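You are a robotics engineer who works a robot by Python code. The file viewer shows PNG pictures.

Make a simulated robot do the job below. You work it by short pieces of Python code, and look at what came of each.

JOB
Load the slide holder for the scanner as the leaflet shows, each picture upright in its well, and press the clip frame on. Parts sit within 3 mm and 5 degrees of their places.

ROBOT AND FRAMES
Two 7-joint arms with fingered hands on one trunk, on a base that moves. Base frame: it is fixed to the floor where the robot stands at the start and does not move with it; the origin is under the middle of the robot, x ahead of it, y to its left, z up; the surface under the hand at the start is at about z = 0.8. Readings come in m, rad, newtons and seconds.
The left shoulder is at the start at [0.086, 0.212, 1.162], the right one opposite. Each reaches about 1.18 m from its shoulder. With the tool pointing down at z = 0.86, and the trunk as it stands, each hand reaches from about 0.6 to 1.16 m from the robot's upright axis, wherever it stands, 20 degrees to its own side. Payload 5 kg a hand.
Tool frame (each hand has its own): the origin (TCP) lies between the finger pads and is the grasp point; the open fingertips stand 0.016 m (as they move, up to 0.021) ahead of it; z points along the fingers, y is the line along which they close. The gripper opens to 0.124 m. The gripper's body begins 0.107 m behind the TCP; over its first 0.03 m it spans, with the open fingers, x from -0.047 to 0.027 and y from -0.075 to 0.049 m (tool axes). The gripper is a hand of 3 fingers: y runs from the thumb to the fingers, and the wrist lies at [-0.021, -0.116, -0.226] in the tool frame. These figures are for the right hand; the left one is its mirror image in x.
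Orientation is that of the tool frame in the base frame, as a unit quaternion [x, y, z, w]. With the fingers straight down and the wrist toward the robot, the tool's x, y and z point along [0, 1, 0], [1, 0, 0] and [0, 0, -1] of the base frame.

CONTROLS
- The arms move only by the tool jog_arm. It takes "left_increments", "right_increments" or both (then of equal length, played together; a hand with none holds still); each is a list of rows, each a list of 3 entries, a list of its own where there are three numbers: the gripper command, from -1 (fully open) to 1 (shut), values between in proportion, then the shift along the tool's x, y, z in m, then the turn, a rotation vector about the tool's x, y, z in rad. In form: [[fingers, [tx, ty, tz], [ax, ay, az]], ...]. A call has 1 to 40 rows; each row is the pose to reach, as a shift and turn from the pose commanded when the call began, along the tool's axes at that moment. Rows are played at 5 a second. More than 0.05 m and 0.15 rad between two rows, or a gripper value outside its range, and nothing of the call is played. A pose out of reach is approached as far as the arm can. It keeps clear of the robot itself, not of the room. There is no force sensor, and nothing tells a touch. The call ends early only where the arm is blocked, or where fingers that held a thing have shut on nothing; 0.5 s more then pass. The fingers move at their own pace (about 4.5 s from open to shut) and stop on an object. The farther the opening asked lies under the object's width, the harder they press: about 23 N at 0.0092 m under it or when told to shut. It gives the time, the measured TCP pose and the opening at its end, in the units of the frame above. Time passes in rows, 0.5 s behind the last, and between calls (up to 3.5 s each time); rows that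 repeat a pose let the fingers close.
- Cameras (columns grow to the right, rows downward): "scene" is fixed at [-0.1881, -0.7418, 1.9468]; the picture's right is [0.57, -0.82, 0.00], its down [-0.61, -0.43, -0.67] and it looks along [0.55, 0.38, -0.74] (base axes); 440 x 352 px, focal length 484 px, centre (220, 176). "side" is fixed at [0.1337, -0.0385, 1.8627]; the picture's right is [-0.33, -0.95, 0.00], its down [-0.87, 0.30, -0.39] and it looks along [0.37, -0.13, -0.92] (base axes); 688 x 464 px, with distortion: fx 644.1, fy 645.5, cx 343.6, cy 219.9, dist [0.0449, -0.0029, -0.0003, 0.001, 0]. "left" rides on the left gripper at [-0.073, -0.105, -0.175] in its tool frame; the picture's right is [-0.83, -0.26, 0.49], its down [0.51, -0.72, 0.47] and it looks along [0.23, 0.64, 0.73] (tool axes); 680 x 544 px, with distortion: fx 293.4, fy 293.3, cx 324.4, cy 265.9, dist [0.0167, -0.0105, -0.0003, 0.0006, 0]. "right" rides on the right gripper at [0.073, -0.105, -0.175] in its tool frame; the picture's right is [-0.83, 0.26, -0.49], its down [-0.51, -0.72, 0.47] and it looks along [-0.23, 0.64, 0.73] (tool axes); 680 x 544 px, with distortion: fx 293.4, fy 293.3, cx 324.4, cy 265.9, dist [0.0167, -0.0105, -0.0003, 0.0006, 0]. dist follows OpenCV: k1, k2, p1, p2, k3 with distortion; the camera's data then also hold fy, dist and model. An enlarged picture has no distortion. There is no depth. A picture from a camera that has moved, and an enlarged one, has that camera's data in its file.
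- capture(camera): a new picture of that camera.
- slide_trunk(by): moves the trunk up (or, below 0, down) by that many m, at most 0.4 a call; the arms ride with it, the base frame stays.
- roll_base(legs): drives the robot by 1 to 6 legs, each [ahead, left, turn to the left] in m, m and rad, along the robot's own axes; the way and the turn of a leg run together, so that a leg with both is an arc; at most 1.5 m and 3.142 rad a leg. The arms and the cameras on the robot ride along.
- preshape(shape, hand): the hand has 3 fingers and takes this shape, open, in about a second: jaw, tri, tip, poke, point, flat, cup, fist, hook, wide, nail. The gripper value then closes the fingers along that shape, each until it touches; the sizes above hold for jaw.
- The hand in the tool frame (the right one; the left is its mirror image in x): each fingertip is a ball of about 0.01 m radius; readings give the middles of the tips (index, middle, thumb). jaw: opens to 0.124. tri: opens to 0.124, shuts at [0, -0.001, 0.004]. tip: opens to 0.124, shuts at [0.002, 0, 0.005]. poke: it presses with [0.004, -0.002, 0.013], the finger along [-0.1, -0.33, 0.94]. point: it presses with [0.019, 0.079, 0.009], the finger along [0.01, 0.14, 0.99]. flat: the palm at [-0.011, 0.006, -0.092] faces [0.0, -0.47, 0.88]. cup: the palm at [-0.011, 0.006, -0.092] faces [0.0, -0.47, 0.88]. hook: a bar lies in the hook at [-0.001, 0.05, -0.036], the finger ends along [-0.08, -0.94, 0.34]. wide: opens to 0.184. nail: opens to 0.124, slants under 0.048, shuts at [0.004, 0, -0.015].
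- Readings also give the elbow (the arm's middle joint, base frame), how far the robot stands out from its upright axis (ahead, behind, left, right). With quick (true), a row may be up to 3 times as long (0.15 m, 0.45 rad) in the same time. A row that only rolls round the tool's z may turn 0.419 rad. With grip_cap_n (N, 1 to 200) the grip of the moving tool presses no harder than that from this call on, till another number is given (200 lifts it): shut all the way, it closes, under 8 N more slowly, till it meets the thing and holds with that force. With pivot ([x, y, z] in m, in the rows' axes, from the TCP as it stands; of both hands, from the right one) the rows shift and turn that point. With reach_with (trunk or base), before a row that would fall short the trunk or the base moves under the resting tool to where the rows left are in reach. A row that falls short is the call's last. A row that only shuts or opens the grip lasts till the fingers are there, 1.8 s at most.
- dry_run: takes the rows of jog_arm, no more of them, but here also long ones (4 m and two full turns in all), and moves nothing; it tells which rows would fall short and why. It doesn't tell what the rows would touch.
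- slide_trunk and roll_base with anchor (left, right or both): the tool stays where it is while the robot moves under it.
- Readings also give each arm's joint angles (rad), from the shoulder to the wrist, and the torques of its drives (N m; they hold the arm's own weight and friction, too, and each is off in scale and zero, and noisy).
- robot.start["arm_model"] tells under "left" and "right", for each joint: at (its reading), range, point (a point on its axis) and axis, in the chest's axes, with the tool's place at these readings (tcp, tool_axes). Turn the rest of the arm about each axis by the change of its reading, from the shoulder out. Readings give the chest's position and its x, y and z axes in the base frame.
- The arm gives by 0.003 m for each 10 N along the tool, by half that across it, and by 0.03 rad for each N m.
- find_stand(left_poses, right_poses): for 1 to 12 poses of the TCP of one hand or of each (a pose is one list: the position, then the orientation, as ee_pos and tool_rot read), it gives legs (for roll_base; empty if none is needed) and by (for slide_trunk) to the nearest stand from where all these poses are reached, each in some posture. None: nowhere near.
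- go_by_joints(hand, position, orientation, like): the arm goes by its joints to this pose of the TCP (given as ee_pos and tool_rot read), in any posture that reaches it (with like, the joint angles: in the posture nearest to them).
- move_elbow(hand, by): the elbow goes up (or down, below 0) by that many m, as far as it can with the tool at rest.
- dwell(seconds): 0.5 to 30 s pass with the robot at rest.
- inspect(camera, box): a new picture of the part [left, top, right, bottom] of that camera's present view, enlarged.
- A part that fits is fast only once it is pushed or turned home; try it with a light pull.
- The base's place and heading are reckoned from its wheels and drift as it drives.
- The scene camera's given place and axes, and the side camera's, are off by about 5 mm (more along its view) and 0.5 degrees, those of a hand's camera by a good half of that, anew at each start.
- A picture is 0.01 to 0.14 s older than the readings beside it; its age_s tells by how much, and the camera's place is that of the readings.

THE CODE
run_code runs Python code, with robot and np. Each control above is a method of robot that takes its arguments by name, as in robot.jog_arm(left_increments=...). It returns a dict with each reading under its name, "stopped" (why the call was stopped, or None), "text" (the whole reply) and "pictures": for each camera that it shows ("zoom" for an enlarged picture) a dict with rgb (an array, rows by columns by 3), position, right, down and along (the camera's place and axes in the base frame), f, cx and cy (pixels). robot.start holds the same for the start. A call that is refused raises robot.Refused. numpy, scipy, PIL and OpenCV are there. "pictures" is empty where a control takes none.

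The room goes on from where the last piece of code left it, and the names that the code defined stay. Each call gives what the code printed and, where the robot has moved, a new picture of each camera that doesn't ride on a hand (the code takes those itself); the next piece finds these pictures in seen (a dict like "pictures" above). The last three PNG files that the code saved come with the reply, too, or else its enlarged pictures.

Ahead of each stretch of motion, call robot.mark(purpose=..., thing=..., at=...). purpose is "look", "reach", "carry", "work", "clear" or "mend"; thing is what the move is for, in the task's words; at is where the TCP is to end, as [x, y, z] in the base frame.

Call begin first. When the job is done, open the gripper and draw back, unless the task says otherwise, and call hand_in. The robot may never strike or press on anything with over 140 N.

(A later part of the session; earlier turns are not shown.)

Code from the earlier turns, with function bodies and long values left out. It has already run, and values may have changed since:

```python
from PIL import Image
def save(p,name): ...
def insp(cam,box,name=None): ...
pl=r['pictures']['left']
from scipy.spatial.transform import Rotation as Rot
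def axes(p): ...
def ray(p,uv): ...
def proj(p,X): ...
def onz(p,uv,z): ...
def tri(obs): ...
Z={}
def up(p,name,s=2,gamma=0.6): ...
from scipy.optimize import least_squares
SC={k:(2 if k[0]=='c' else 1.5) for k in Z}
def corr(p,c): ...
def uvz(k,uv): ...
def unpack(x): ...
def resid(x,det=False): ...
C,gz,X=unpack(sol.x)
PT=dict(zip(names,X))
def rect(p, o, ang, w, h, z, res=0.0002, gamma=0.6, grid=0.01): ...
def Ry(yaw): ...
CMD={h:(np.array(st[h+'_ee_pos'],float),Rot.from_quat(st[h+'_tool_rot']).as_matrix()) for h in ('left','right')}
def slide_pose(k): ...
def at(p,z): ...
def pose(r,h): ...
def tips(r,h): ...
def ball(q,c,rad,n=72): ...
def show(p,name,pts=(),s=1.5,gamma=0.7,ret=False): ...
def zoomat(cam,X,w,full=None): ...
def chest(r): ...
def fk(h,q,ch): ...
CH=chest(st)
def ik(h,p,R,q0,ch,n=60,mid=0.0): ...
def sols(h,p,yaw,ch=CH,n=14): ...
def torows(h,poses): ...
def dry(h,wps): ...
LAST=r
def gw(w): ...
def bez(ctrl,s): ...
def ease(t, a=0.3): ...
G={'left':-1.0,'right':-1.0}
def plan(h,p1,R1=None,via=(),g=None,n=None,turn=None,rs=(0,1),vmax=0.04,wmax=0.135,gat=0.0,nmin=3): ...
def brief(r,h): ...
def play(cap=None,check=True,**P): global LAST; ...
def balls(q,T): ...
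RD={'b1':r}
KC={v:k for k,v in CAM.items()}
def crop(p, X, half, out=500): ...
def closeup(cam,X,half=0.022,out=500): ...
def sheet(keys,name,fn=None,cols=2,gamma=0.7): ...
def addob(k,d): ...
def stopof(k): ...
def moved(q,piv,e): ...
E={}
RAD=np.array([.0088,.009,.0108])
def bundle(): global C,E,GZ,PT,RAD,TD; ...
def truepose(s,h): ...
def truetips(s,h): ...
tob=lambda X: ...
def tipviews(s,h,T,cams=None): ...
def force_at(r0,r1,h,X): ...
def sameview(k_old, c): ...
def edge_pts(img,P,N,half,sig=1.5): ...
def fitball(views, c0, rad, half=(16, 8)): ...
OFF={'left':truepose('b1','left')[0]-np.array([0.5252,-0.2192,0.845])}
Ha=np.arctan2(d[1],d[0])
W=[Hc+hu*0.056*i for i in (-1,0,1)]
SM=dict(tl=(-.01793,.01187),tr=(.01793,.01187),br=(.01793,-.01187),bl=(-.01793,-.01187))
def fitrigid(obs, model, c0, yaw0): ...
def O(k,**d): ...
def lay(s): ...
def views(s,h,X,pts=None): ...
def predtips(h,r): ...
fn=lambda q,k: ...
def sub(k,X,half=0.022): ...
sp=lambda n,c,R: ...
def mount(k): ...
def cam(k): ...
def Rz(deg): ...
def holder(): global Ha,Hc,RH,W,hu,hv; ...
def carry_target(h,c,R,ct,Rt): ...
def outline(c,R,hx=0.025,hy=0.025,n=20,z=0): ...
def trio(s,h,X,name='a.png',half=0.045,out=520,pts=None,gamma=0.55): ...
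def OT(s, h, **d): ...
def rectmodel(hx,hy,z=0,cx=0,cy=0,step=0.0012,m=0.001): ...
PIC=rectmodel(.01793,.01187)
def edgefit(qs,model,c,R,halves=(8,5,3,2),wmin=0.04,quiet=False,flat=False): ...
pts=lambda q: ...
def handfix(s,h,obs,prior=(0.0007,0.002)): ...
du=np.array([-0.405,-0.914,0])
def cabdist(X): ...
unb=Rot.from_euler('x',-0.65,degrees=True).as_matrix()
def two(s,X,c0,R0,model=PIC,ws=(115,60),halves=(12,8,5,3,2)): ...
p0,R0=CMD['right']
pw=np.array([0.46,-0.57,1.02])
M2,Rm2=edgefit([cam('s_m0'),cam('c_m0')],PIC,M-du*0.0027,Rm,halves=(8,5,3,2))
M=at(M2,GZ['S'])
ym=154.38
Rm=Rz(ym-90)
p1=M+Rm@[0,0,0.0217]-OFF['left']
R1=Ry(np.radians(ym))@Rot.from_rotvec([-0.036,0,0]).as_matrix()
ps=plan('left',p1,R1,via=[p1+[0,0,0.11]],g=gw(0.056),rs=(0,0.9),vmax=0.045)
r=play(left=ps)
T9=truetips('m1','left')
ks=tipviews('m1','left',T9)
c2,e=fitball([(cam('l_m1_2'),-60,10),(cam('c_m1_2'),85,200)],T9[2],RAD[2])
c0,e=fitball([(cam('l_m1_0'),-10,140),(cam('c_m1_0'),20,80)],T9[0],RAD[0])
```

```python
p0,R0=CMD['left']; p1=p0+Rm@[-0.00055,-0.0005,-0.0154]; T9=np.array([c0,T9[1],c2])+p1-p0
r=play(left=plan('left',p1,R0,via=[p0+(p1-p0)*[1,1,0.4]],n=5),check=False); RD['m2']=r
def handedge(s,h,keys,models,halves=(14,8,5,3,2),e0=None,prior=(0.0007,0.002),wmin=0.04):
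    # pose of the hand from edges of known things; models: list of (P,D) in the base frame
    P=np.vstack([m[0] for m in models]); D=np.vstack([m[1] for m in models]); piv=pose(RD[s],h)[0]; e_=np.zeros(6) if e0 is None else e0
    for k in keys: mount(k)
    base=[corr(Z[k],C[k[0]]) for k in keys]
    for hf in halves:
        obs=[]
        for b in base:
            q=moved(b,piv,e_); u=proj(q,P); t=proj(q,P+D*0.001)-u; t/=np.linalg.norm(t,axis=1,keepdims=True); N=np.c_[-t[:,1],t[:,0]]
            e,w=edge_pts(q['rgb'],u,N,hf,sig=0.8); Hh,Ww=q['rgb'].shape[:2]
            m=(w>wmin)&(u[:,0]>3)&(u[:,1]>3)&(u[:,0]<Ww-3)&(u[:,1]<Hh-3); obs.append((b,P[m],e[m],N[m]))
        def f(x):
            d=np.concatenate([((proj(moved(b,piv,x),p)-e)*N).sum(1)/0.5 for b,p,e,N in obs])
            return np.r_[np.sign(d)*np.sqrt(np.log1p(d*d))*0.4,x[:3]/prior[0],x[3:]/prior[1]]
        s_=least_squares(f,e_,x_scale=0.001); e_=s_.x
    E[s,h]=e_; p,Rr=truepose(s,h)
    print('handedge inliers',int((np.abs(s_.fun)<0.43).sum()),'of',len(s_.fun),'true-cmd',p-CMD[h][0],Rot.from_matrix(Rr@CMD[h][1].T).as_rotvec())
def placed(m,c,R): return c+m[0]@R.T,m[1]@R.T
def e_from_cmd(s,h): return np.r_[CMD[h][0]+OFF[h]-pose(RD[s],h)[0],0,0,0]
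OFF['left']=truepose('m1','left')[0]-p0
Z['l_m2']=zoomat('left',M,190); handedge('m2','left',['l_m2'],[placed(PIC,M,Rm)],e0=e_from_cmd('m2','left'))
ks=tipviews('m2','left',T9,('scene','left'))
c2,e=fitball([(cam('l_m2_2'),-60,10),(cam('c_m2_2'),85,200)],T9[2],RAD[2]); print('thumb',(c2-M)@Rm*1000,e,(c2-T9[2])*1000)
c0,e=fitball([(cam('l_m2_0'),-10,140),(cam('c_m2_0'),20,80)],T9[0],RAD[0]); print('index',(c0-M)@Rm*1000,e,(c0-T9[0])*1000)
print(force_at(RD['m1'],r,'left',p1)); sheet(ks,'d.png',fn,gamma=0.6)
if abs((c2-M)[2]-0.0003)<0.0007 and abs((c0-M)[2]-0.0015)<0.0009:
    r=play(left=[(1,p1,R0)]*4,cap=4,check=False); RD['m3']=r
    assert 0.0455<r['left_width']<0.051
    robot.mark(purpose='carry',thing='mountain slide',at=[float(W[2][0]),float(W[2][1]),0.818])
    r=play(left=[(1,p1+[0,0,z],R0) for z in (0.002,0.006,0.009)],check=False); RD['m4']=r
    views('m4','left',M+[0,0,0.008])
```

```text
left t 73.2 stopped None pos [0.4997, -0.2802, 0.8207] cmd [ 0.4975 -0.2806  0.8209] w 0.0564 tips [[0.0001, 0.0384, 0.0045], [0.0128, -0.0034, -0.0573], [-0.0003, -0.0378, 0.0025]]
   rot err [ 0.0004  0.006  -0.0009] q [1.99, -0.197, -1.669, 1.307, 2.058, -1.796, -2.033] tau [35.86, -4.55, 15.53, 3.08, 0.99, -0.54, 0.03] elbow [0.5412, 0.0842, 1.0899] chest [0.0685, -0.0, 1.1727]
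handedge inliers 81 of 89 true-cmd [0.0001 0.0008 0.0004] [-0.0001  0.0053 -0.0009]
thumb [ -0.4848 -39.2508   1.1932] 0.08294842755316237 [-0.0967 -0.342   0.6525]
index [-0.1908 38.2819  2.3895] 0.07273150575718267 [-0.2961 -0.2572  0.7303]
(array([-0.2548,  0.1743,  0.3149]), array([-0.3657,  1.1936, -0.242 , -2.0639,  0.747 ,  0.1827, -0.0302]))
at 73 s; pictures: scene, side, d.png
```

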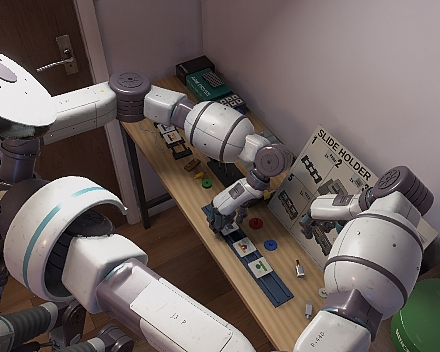

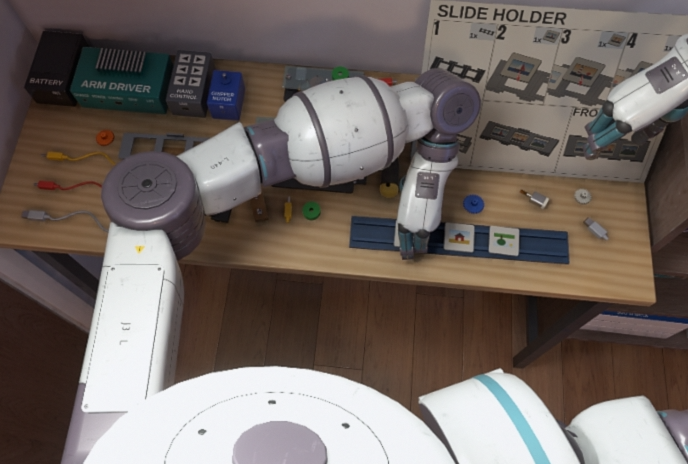

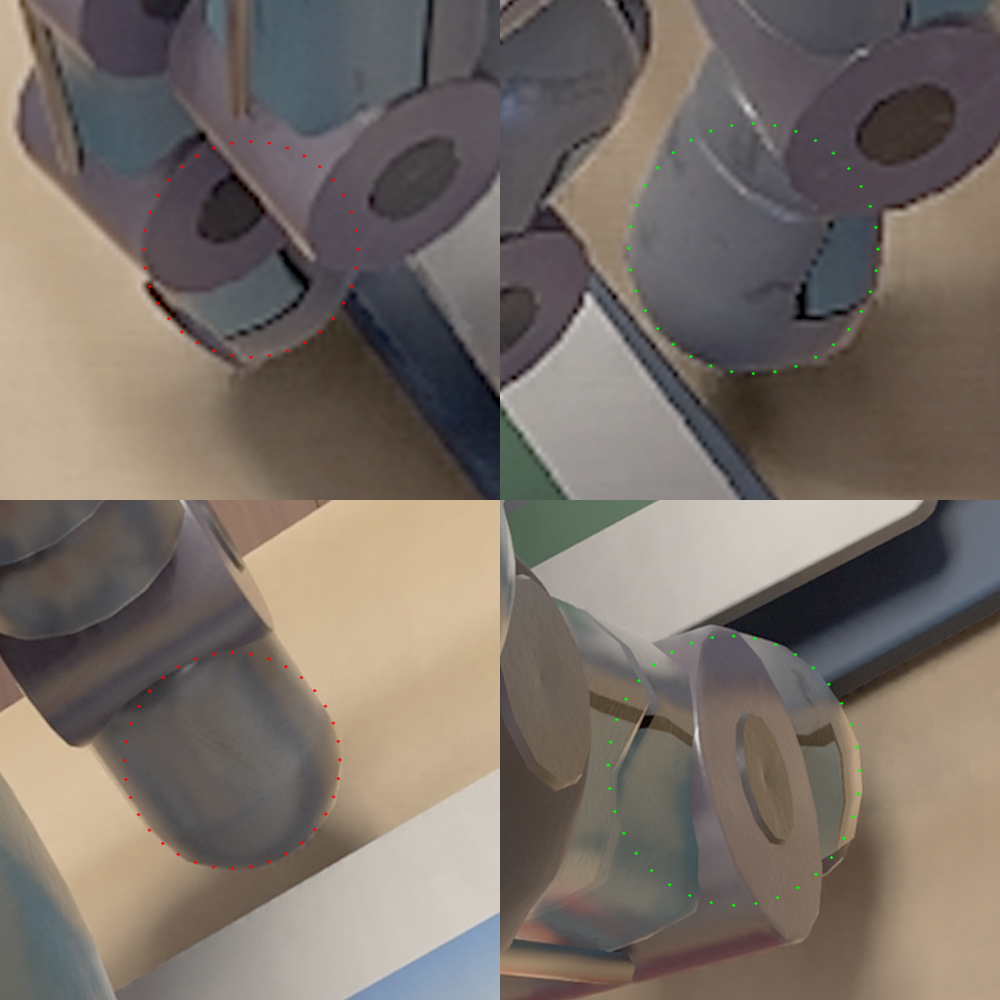

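```python
p0,R0=CMD['left']; p1=p0+Rm@[0.0002,0,-0.0007]
r=play(left=[(G['left'],p1,R0)]+[(1,p1,R0)]*4,cap=4,check=False); RD['m3']=r
assert 0.0455<r['left_width']<0.051
robot.mark(purpose='carry',thing='mountain slide',at=[float(W[2][0]),float(W[2][1]),0.818])
r=play(left=[(1,p1+[0,0,z],R0) for z in (0.002,0.006,0.009)],check=False); RD['m4']=r
views('m4','left',M+[0,0,0.008])
```

```text
left t 74.8 stopped None pos [0.4977, -0.2809, 0.8198] cmd [ 0.4976 -0.2805  0.8202] w 0.0475 tips [[-0.001, 0.0315, 0.0048], [0.0136, -0.0043, -0.0646], [-0.0009, -0.0339, 0.0023]]
   rot err [ 0.0004  0.006  -0.0009] q [1.988, -0.197, -1.669, 1.307, 2.056, -1.794, -2.035] tau [35.62, -4.12, 15.53, 2.76, 1.12, -0.6, 0.08] elbow [0.5412, 0.0842, 1.0899] chest [0.0685, -0.0, 1.1727]
left t 75.7 stopped None pos [0.4982, -0.2801, 0.8296] cmd [ 0.4976 -0.2805  0.8292] w 0.0475 tips [[-0.001, 0.0315, 0.0048], [0.0134, -0.0039, -0.0662], [-0.0009, -0.0339, 0.0023]]
   rot err [ 0.0004  0.006  -0.0009] q [1.995, -0.195, -1.656, 1.314, 2.061, -1.803, -2.026] tau [35.47, -3.73, 15.22, 2.95, 1.14, -0.72, 0.08] elbow [0.5415, 0.0818, 1.0931] chest [0.0685, -0.0, 1.1727]
at 76 s; pictures: scene, side, a.png, b.png, c.png
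```

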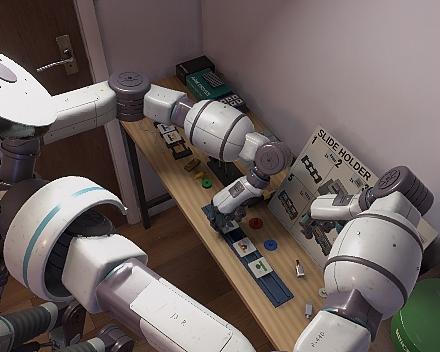

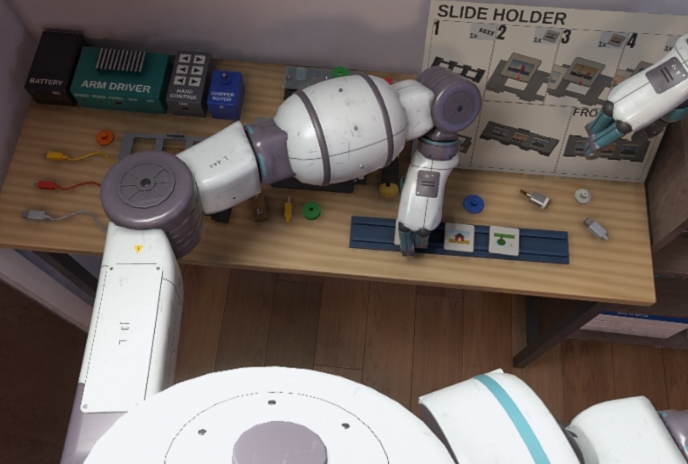

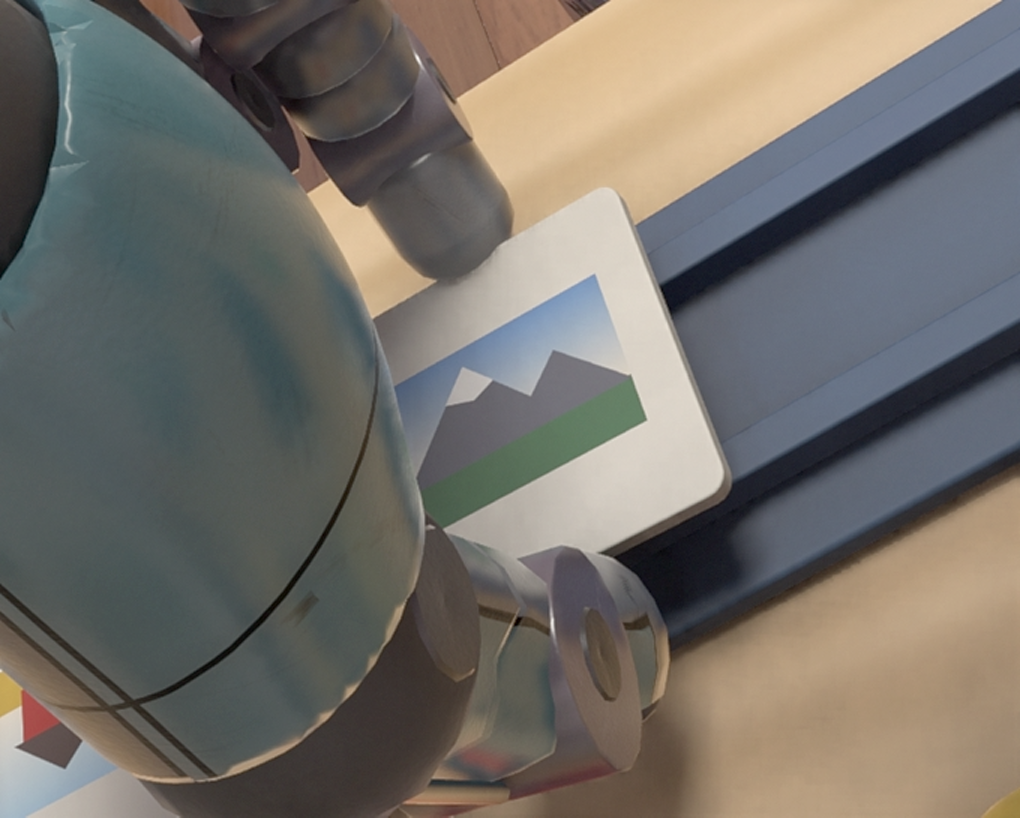

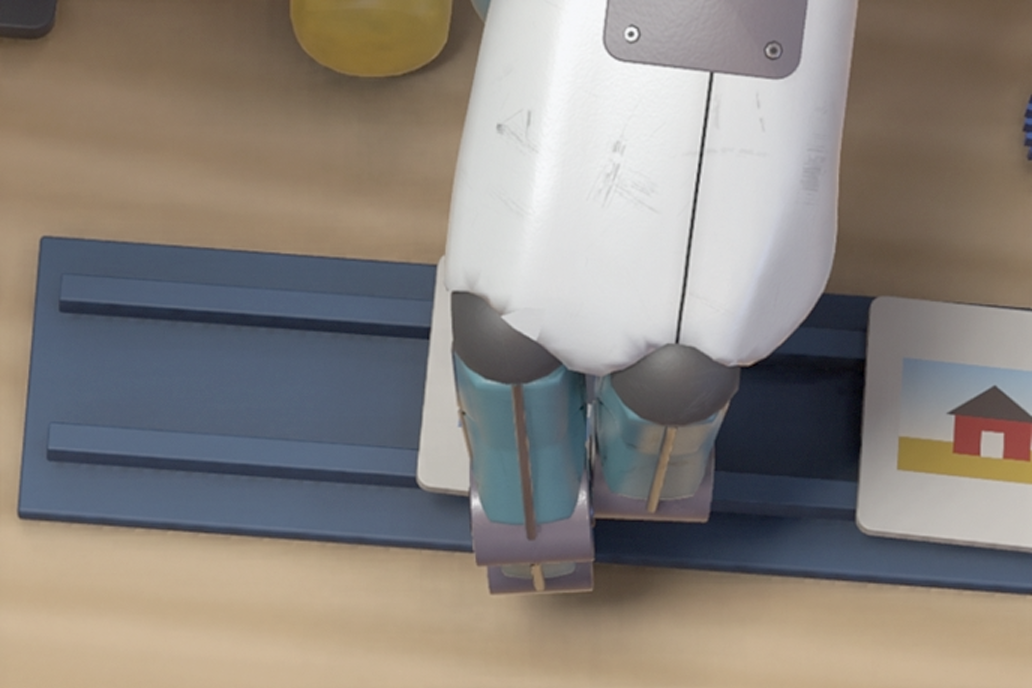

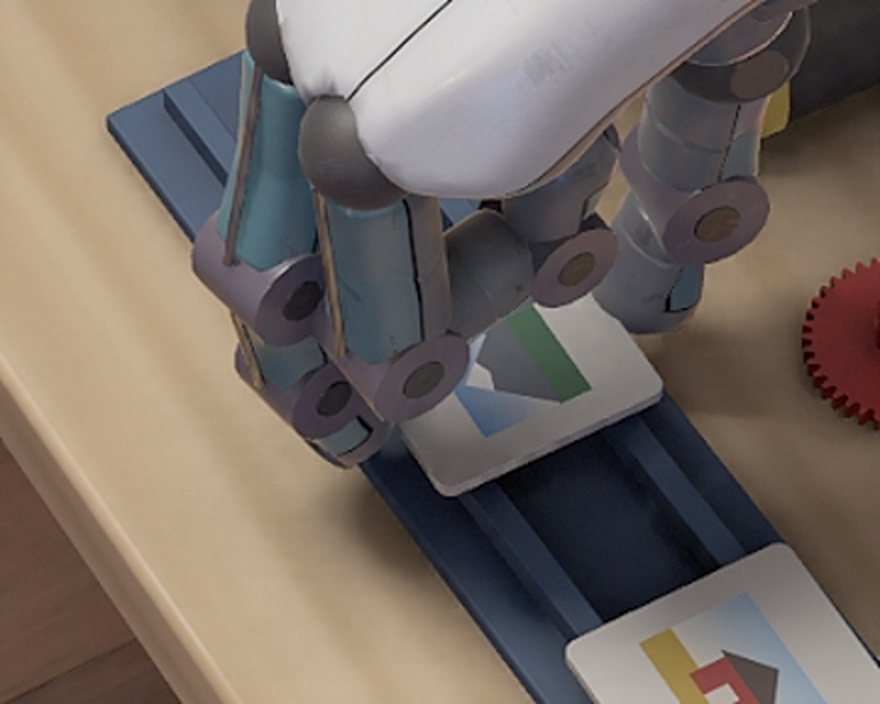

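```python
Z['sD']=insp('side',[0,270,230,423]); SC['sD']=1.5; show(Z['sD'],'a.png',gamma=0.5)
Z['cD']=insp('scene',[30,35,110,99]); SC['cD']=2; show(Z['cD'],'b.png',s=2,gamma=0.5)
Z['cD2']=insp('scene',[70,170,190,266]); SC['cD2']=2; show(Z['cD2'],'c.png',s=2,gamma=0.5)
```

```text
at 76 s; pictures: a.png, b.png, c.png
```

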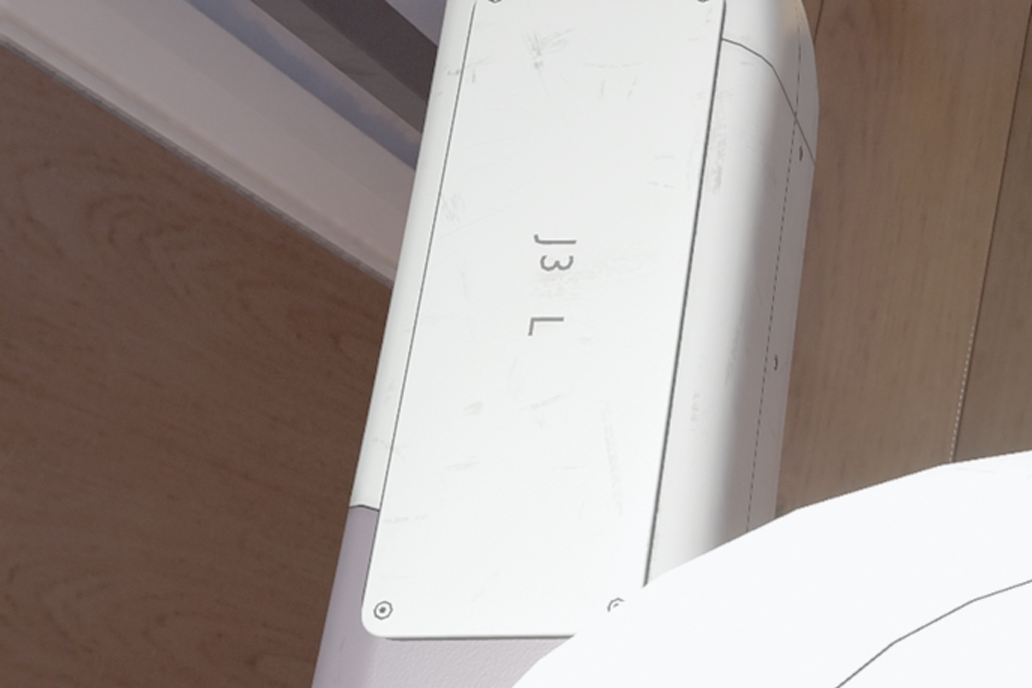

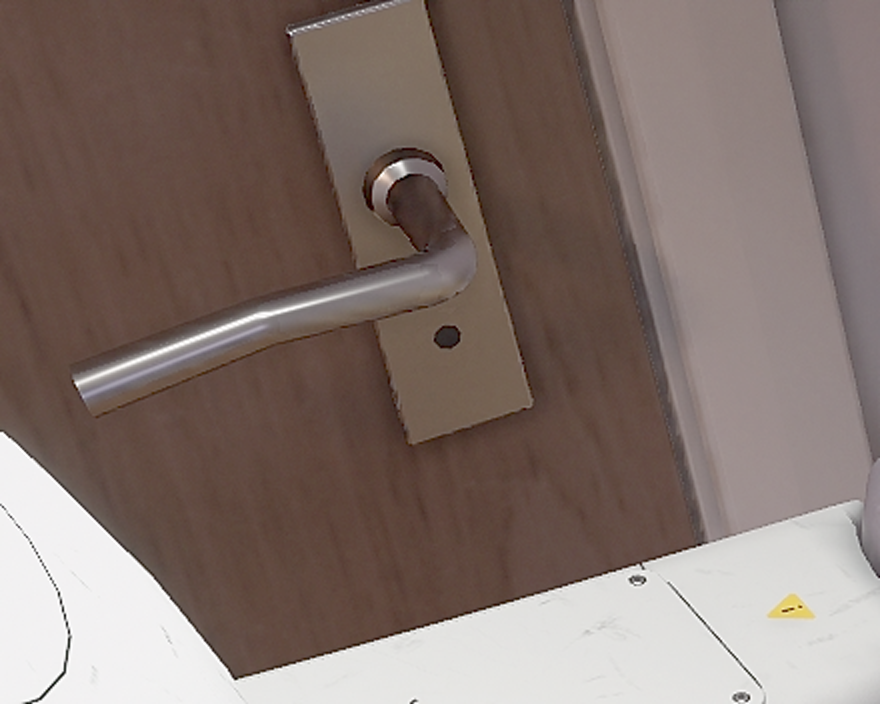

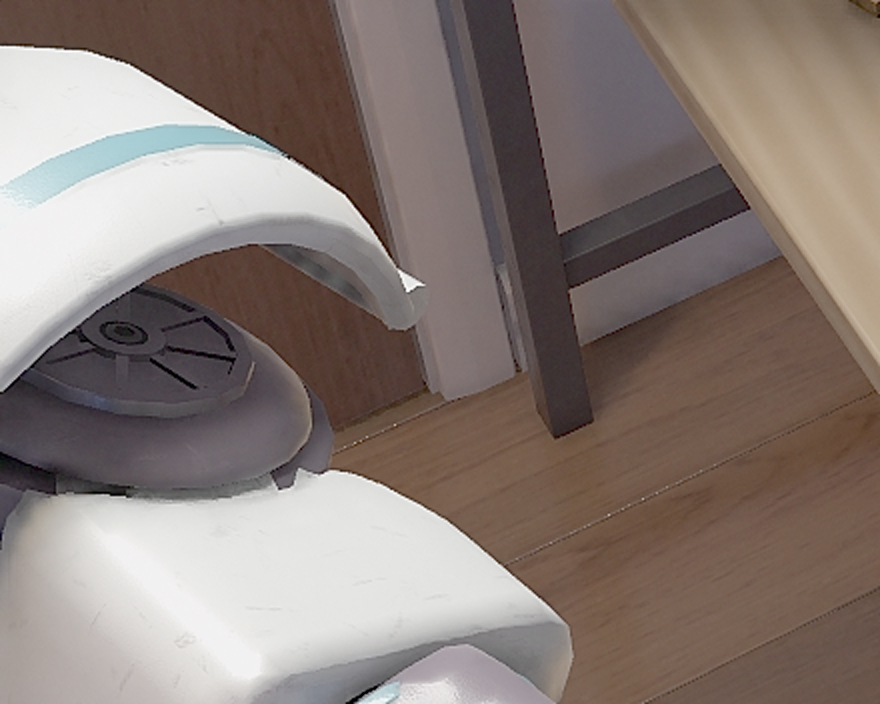

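```python
Dp=onz(cam('cD2'),[uvz('cD2',u) for u in [(425,391),(340,428),(447,400)]],0.0); print(Dp,Dp@du)
Z['lfull']=dict(pl); SC['lfull']=1
print('keyhole',tri([(cam('cD'),uvz('cD',(447,336))),(cam('lfull'),(163,528))]))
dpl=(Dp[0]@du)
def onplane(q,uv,off): d=ray(q,uv)[0]; return q['position']+d*(off-q['position']@du)/(d@du)
HA=onplane(cam('cD'),uvz('cD',(86,396)),dpl+0.055); HB=onplane(cam('cD'),uvz('cD',(455,275)),dpl+0.06); print(HA,HB)
Rlv=Rm; cH=M+[0,0,0.009]+Rm@[0,-0.0005,0]; OFF['left']=np.array([0.0001,0.0008,0.0001])
p1,R1=carry_target('left',cH,Rm,W[2]+[0,0,0.021],RH); p0=CMD['left'][0]
ps=plan('left',p1,R1,via=[p0+[0,0,0.08],p1+[0,0,0.07]],rs=(0.06,0.94),vmax=0.042,wmax=0.135,turn=1); print(len(ps),p1)
def sim(h,ps,q=None,every=4):
    q=np.array(LAST[h+'_joint angles']) if q is None else q
    for i,(g,p,R_) in enumerate(ps):
        q,e,P=ik(h,p,R_,q,CH,n=3,mid=0.1)
        if i%every==0 or i==len(ps)-1: print(i,q.round(2),'elbow',P[3].round(3),'door %.3f handle %.3f'%(P[3]@du-dpl,np.linalg.norm(P[3]-HA)))
    return q
q=sim('left',ps)
# whole elbow circle at the end pose
_,_,P,_=fk('left',q,CH); S_,E_,W_=P[1],P[3],P[5]; a=(W_-S_)/np.linalg.norm(W_-S_)
for t in np.radians([-45,-30,-15,0,15,30,45]):
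    e=S_+Rot.from_rotvec(a*t).apply(E_-S_); print(e,'door %.3f handle %.3f'%(e@du-dpl,np.linalg.norm(e-HA)))
p=robot.capture(camera='side')['pictures']['side']; qq=corr(p,C['s']); _,_,P,_=fk('left',LAST['left_joint angles'],CH)
show(p,'a.png',[ball(qq,P[3],0.06),ball(qq,P[3],0.08)])
```

```text
[[ 0.7191  0.4713 -0.    ]
 [ 0.6634  0.4976  0.    ]
 [ 0.7219  0.4539  0.    ]] [-0.722  -0.7234 -0.7072]
keyhole (array([0.6601, 0.4894, 0.9644]), [np.float64(0.00032771079258424166), np.float64(0.00032771079258421516)])
[0.5359 0.4923 1.014 ] [0.6365 0.4422 1.0183]
38 [0.6737 0.0378 0.8358]
0 [ 2.   -0.2  -1.67  1.31  2.07 -1.79 -2.03] elbow [0.543 0.083 1.1  ] door 0.426 handle 0.418
4 [ 2.04 -0.2  -1.7   1.32  2.11 -1.77 -2.04] elbow [0.545 0.083 1.117] door 0.426 handle 0.422
8 [ 2.08 -0.11 -1.69  1.38  2.19 -1.65 -1.86] elbow [0.556 0.122 1.133] door 0.385 handle 0.389
12 [ 2.1   0.11 -1.67  1.55  2.22 -1.37 -1.49] elbow [0.564 0.228 1.144] door 0.285 handle 0.296
16 [ 2.15  0.36 -1.7   1.74  2.17 -1.08 -1.11] elbow [0.546 0.345 1.164] door 0.185 handle 0.210
20 [ 2.24  0.57 -1.81  1.89  2.   -0.78 -0.67] elbow [0.505 0.441 1.198] door 0.114 handle 0.193
24 [ 2.41  0.68 -2.05  2.02  1.6  -0.53  0.06] elbow [0.466 0.489 1.253] door 0.086 handle 0.249
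28 [ 2.38  0.74 -2.06  2.11  0.98 -0.7   0.96] elbow [0.451 0.513 1.239] door 0.071 handle 0.241
32 [ 2.32  0.75 -2.02  2.13  0.82 -0.87  1.23] elbow [0.455 0.513 1.216] door 0.069 handle 0.218
36 [ 2.31  0.75 -2.03  2.13  0.81 -0.87  1.24] elbow [0.456 0.513 1.212] door 0.069 handle 0.215
37 [ 2.31  0.75 -2.03  2.13  0.81 -0.87  1.24] elbow [0.456 0.513 1.212] door 0.069 handle 0.215
[0.3904 0.4965 0.9265] door 0.110 handle 0.170
[0.4164 0.5273 1.0182] door 0.071 handle 0.125
[0.4387 0.5329 1.1156] door 0.057 handle 0.146
[0.4558 0.5128 1.2122] door 0.069 handle 0.215
[0.4665 0.4686 1.3014] door 0.105 handle 0.297
[0.47   0.4031 1.3771] door 0.163 handle 0.380
[0.4661 0.3209 1.4341] door 0.240 handle 0.459
at 76 s; pictures: a.png
```

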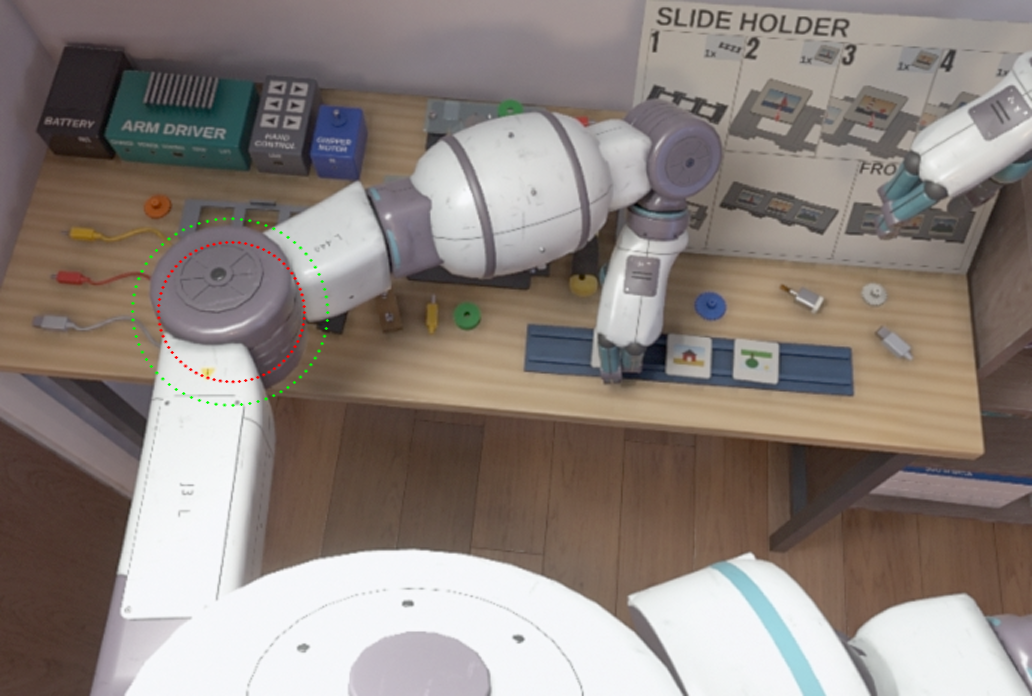

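```python
p0,R0=CMD['left']; pT,RT=p1,R1
pa=p0+[0.02,0.035,0.04]
r=play(left=plan('left',pa,Rz(28)@R0,via=[p0+[0,0,0.035]],rs=(0.1,1),vmax=0.03))
r=robot.roll_base(legs=[[-0.11,-0.06,0.0]],anchor='left'); LAST=r; print(r['text']); RD['m5']=r
p=robot.capture(camera='left')['pictures']['left']; Z['l_m5_f']=p; show(p,'a.png',[proj(cam('l_m5_f'),[PT[k] for k in PT if k[0] in 'HFGPVW'])])
```

```text
left t 77.4 stopped None pos [0.5185, -0.2436, 0.8683] cmd [ 0.5176 -0.2455  0.8692] w 0.0475 tips [[-0.001, 0.0315, 0.0048], [0.0134, -0.0039, -0.0662], [-0.0009, -0.0339, 0.0023]]
   rot err [0.0008 0.0008 0.0051] q [2.025, -0.003, -1.595, 1.459, 2.145, -1.581, -1.641] tau [37.49, -3.23, 16.63, 2.99, 1.31, -0.05, 0.07] elbow [0.559, 0.1765, 1.1092] chest [0.0683, -0.0004, 1.1732]
time_s: 80.5
left_ee_pos: [0.5185, -0.2436, 0.8679]
left_tool_rot: [0.721, -0.692, -0.013, 0.014]
left_width: 0.0475
left_shape: tip
left_fingertips: [[-0.001, 0.0315, 0.0048], [0.0134, -0.0039, -0.0662], [-0.0009, -0.0339, 0.0023]]
left_joint angles: [2.033, 0.049, -1.583, 1.255, 2.133, -1.731, -1.85]
left_joint torques: [42.13, -2.48, 15.44, 2.99, 1.2, -0.31, 0.1]
left_elbow: [0.4544, 0.1421, 1.1123]
right_ee_pos: [0.3516, -0.6308, 1.0198]
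right_tool_rot: [-0.002, 1.0, -0.002, 0.0]
right_width: 0.0561
right_shape: tip
right_fingertips: [[0.0, 0.0373, 0.0063], [-0.0129, -0.0052, -0.0571], [0.0003, -0.0395, 0.0033]]
right_joint angles: [1.543, 1.773, -0.909, 1.813, 2.34, -1.566, -1.477]
right_joint torques: [9.89, 22.36, 17.19, -1.4, 1.33, -0.1, 0.44]
right_elbow: [-0.0725, -0.7451, 1.2195]
trunk travel left (down, up): [-0.355, 0.208]
robot x, y, heading: [-0.1089, -0.0616, -0.001]
stands out: [0.823, 0.283, 0.287, 0.808]
chest position: [-0.0401, -0.0607, 1.1727]
chest axes: [[0.8453, -0.0011, -0.5342], [0.0013, 1.0, 0.0], [0.5342, -0.0007, 0.8453]]
at 80 s; pictures: scene, side, a.png
```

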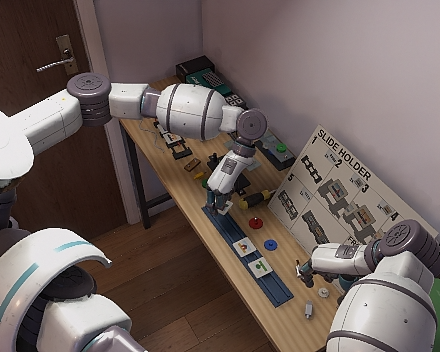

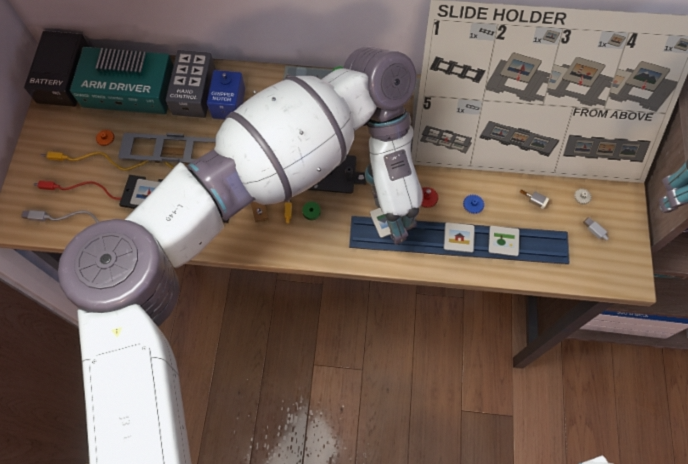

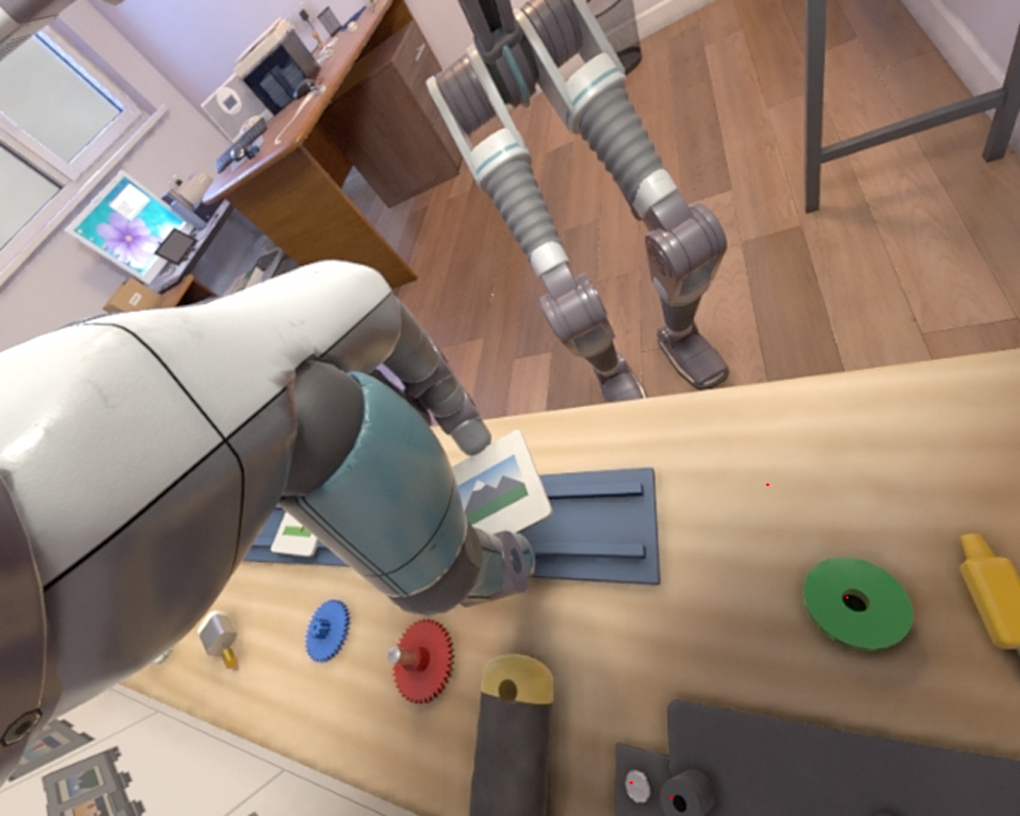

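```python
CH=chest(LAST); SC['l_m5_f']=1.5
CMD['right']=pose(LAST,'right')
print(pose(LAST,'left')[0]-CMD['left'][0],Rot.from_matrix(pose(LAST,'left')[1]@CMD['left'][1].T).as_rotvec())
handfix('m5','left',[('l_m5_f',PT['G_'],(855,600)),('l_m5_f',PT['V_R'],(637,786)),('l_m5_f',PT['P_R'],(679,803))],prior=(np.array([.005,.005,.001]),np.array([.002,.002,.008])))
dO=truepose('m5','left')[0]-CMD['left'][0]-OFF['left']; print(dO); OFF['left']=OFF['left']+dO
p0,R0=CMD['left']; p1=pT-dO*[1,1,0]
ps=plan('left',p1,RT,via=[p0+(p1-p0)*[.3,.3,0]+[0,0,0.015],p1+[0,0,0.06]],rs=(0,0.94),vmax=0.042,wmax=0.135,turn=1); print(len(ps),p1)
q=sim('left',ps,every=5)
_,_,P,_=fk('left',q,CH); S_,E_,W_=P[1],P[3],P[5]; a=(W_-S_)/np.linalg.norm(W_-S_)
worst=min((S_+Rot.from_rotvec(a*t).apply(E_-S_))@du-dpl for t in np.radians(np.arange(-60,60,5))); print('worst door distance',worst)
assert worst>0.12
r=play(left=ps); RD['m6']=r
views('m6','left',W[2]+[0,0,0.01],lambda q:[proj(q,[PT[k] for k in PT if k[0] in 'HF'])])
```

```text
[ 0.0009  0.0019 -0.0013] [-0.0007  0.0022 -0.0005]
E [-0.0016 -0.0019  0.0002  0.0001 -0.0002  0.0008] max res 0.4 true-cmd [-0.0007 -0.0001 -0.001 ] [-0.0007  0.002   0.0003]
[-0.0008 -0.0009 -0.0011]
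30 [0.6745 0.0387 0.8358]
0 [ 2.04  0.05 -1.59  1.26  2.14 -1.73 -1.85] elbow [0.454 0.139 1.116] door 0.411 handle 0.377
5 [ 2.05  0.15 -1.6   1.32  2.18 -1.6  -1.7 ] elbow [0.454 0.185 1.122] door 0.369 handle 0.336
10 [ 2.06  0.42 -1.59  1.49  2.16 -1.27 -1.28] elbow [0.427 0.313 1.129] door 0.263 handle 0.239
15 [ 2.12  0.67 -1.67  1.65  2.   -0.91 -0.76] elbow [0.376 0.418 1.151] door 0.188 handle 0.224
20 [ 2.26  0.79 -1.9   1.79  1.52 -0.64  0.12] elbow [0.339 0.465 1.195] door 0.160 handle 0.269
25 [ 2.25  0.79 -1.94  1.86  1.04 -0.75  0.86] elbow [0.337 0.467 1.19 ] door 0.159 handle 0.267
29 [ 2.24  0.79 -1.94  1.86  1.04 -0.74  0.86] elbow [0.338 0.466 1.188] door 0.159 handle 0.265
worst door distance 0.1536568501338509
left t 86.9 stopped None pos [0.675, 0.0391, 0.8342] cmd [0.6745 0.0387 0.8358] w 0.0475 tips [[-0.001, 0.0315, 0.0048], [0.0134, -0.0039, -0.0662], [-0.0009, -0.0339, 0.0023]]
   rot err [-0.0029 -0.0012 -0.003 ] q [2.154, 0.806, -1.826, 1.857, 1.025, -0.794, 0.812] tau [35.56, -0.23, 17.71, 1.87, -0.55, 1.34, 0.07] elbow [0.3339, 0.4732, 1.1606] chest [-0.0401, -0.0608, 1.1731]
at 87 s; pictures: scene, side, a.png, b.png, c.png
```

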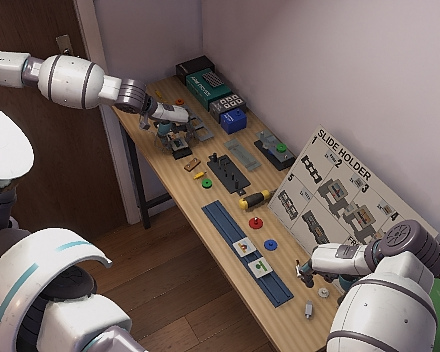

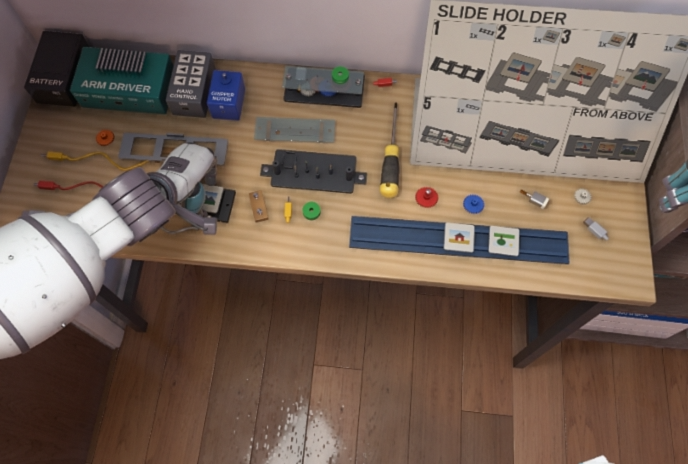

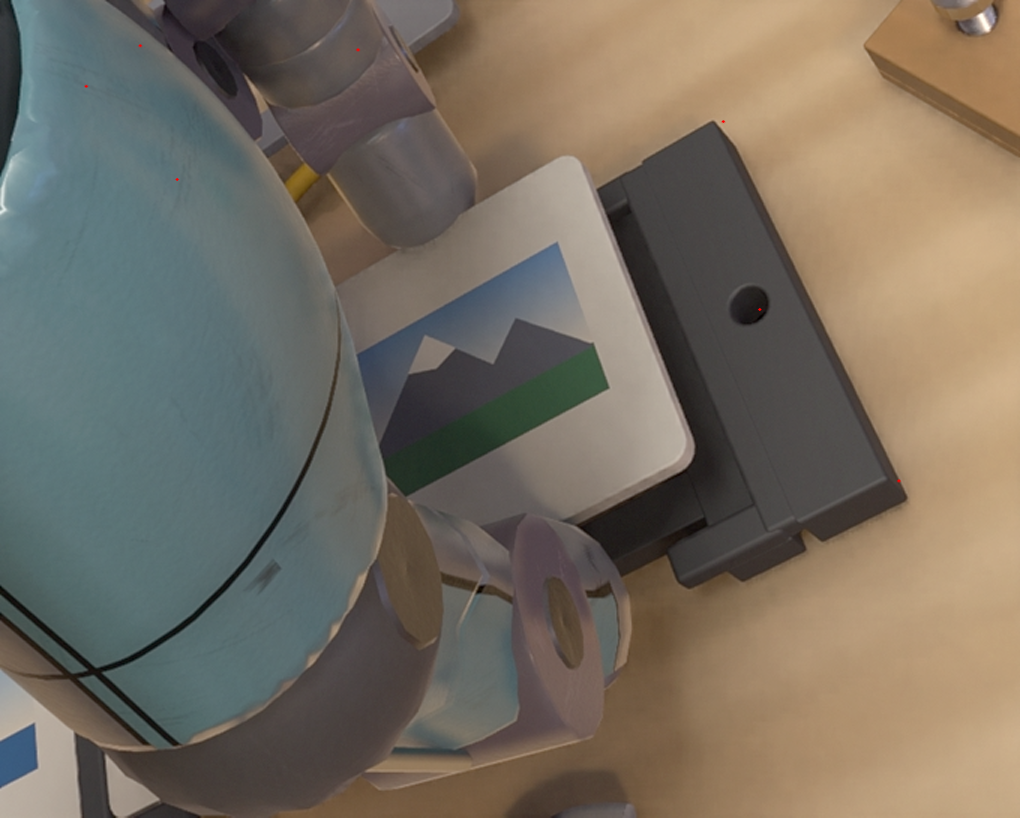

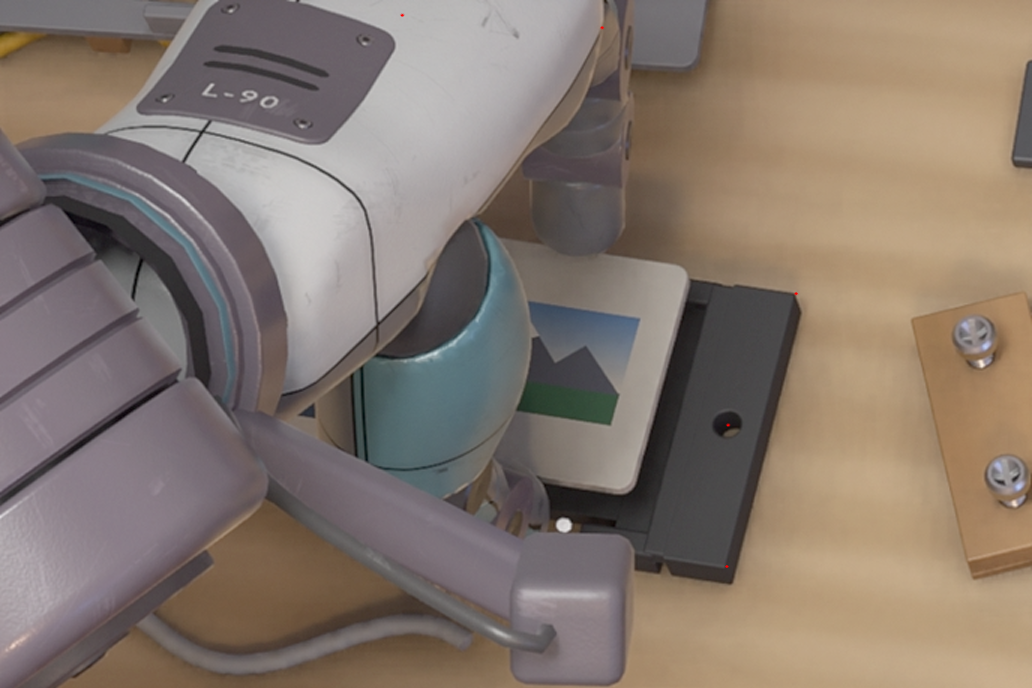

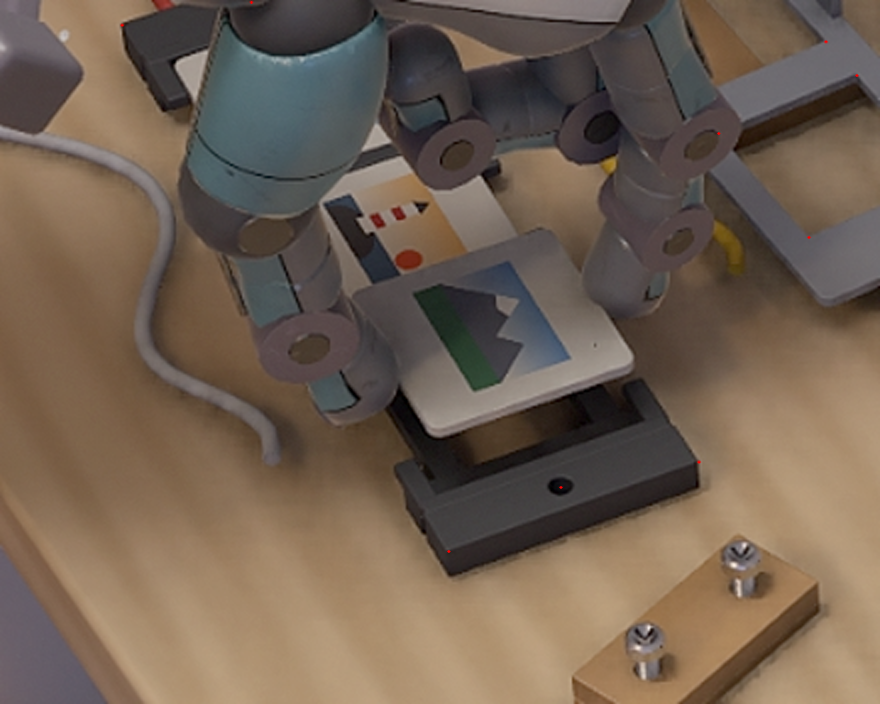

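```python
c,R=fitrigid(O('s_m6',tr=(640,319),br=(611,425))+O('c_m6',tr=(571,358),br=(475,391),tl=(511,262),bl=(413,293)),SM,W[2],-28)
c,R=edgefit([cam('s_m6'),cam('c_m6')],PIC,c,R,halves=(4,3,2)); print((c-W[2])@RH*1000,np.degrees(Ha)+90)
handfix('m6','left',[('l_m6',PT['H_FR'],(714,121)),('l_m6',PT['H_hR'],(748.5,304))],prior=(0.0015,0.002))
OFF['left']=truepose('m6','left')[0]-CMD['left'][0]
assert np.linalg.norm(c-W[2]-[0,0,0.021])<0.005
p0,R0=CMD['left']; p1,R1=carry_target('left',c,R@unb,W[2]+RH@[0,-0.0002,0.0043],RH)
r=play(left=plan('left',p1,R1,via=[p0+(p1-p0)*[1,1,0.1],p0+(p1-p0)*[1,1,0.5]],n=7),check=False); RD['m7']=r
print(force_at(RD['m6'],r,'left',p1))
c,R=two('m7',W[2],W[2]+[0,0,.004],RH)
```

```text
c [0.6734 0.038  0.8287] yaw -29.09 x-axis rise 0.80 y-axis rise -0.28 deg max res 0.64
edgefit c [0.6733 0.0381 0.8289] yaw -28.71 rise x 0.30 y 0.48 inliers 154 of 155
[ 0.5839 -0.0731 19.8928] -28.235131923127994
E [-0.0024 -0.0002  0.0012 -0.0005 -0.0003 -0.0002] max res 1.6 true-cmd [-0.0019  0.0002 -0.0004] [-0.0033 -0.0015 -0.0032]
left t 88.5 stopped None pos [0.6749, 0.0385, 0.8191] cmd [0.6746 0.0392 0.8202] w 0.0475 tips [[-0.001, 0.0315, 0.0048], [0.0134, -0.0039, -0.0662], [-0.0009, -0.0339, 0.0023]]
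   rot err [-0.0062  0.0039 -0.0014] q [2.124, 0.803, -1.824, 1.852, 0.988, -0.787, 0.834] tau [36.05, -0.21, 17.73, 2.21, -0.52, 1.29, 0.05] elbow [0.3357, 0.47, 1.1508] chest [-0.0403, -0.0607, 1.1731]
(array([ 0.6731, -0.4387, -0.76  ]), array([-0.3804,  0.4231,  0.3794, -0.4382,  0.1675, -0.0269,  0.4797]))
edgefit c [0.6709 0.038  0.8181] yaw -24.31 rise x -10.39 y 0.14 inliers 112 of 129
rel [ 1.8093 -2.1714  9.1255]
at 89 s; pictures: scene, side, a.png
```

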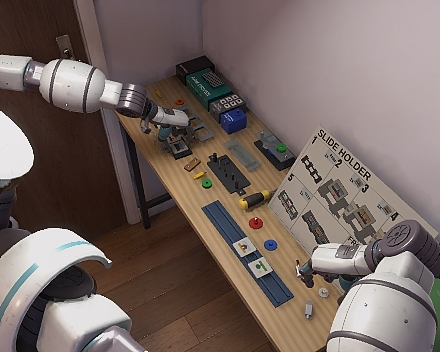

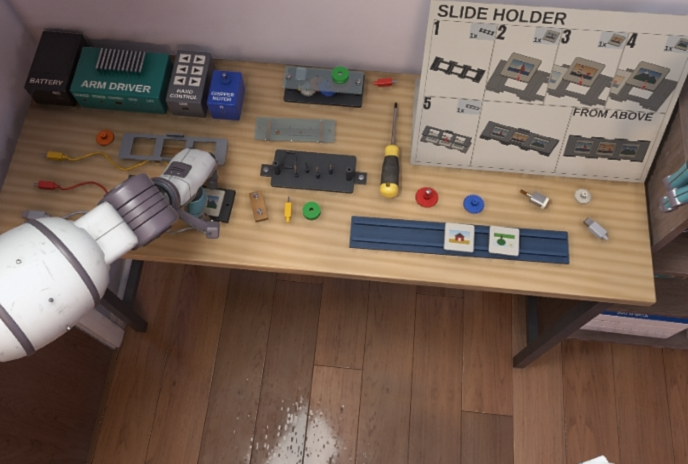

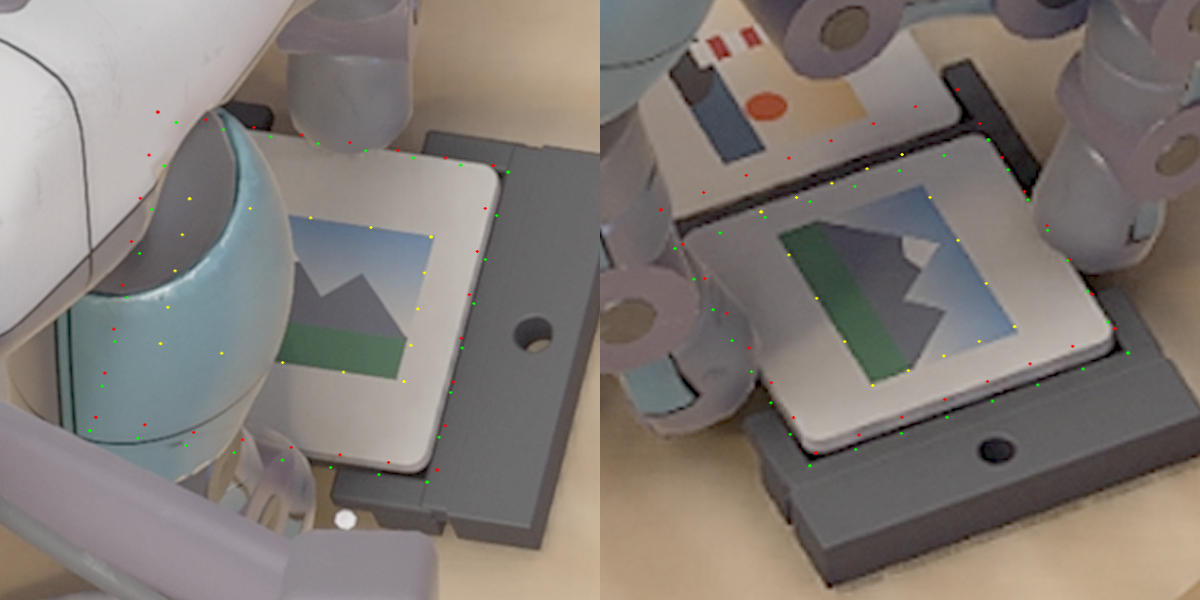

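```python
c,R=two('m7',W[2],W[2]+[0,0,.0043],RH,halves=(4,3,3,2))
```

```text
edgefit c [0.6728 0.0381 0.8136] yaw -27.97 rise x 0.42 y 0.23 inliers 150 of 152
rel [ 0.8069 -0.4798  4.5649]
at 89 s; pictures: a.png
```

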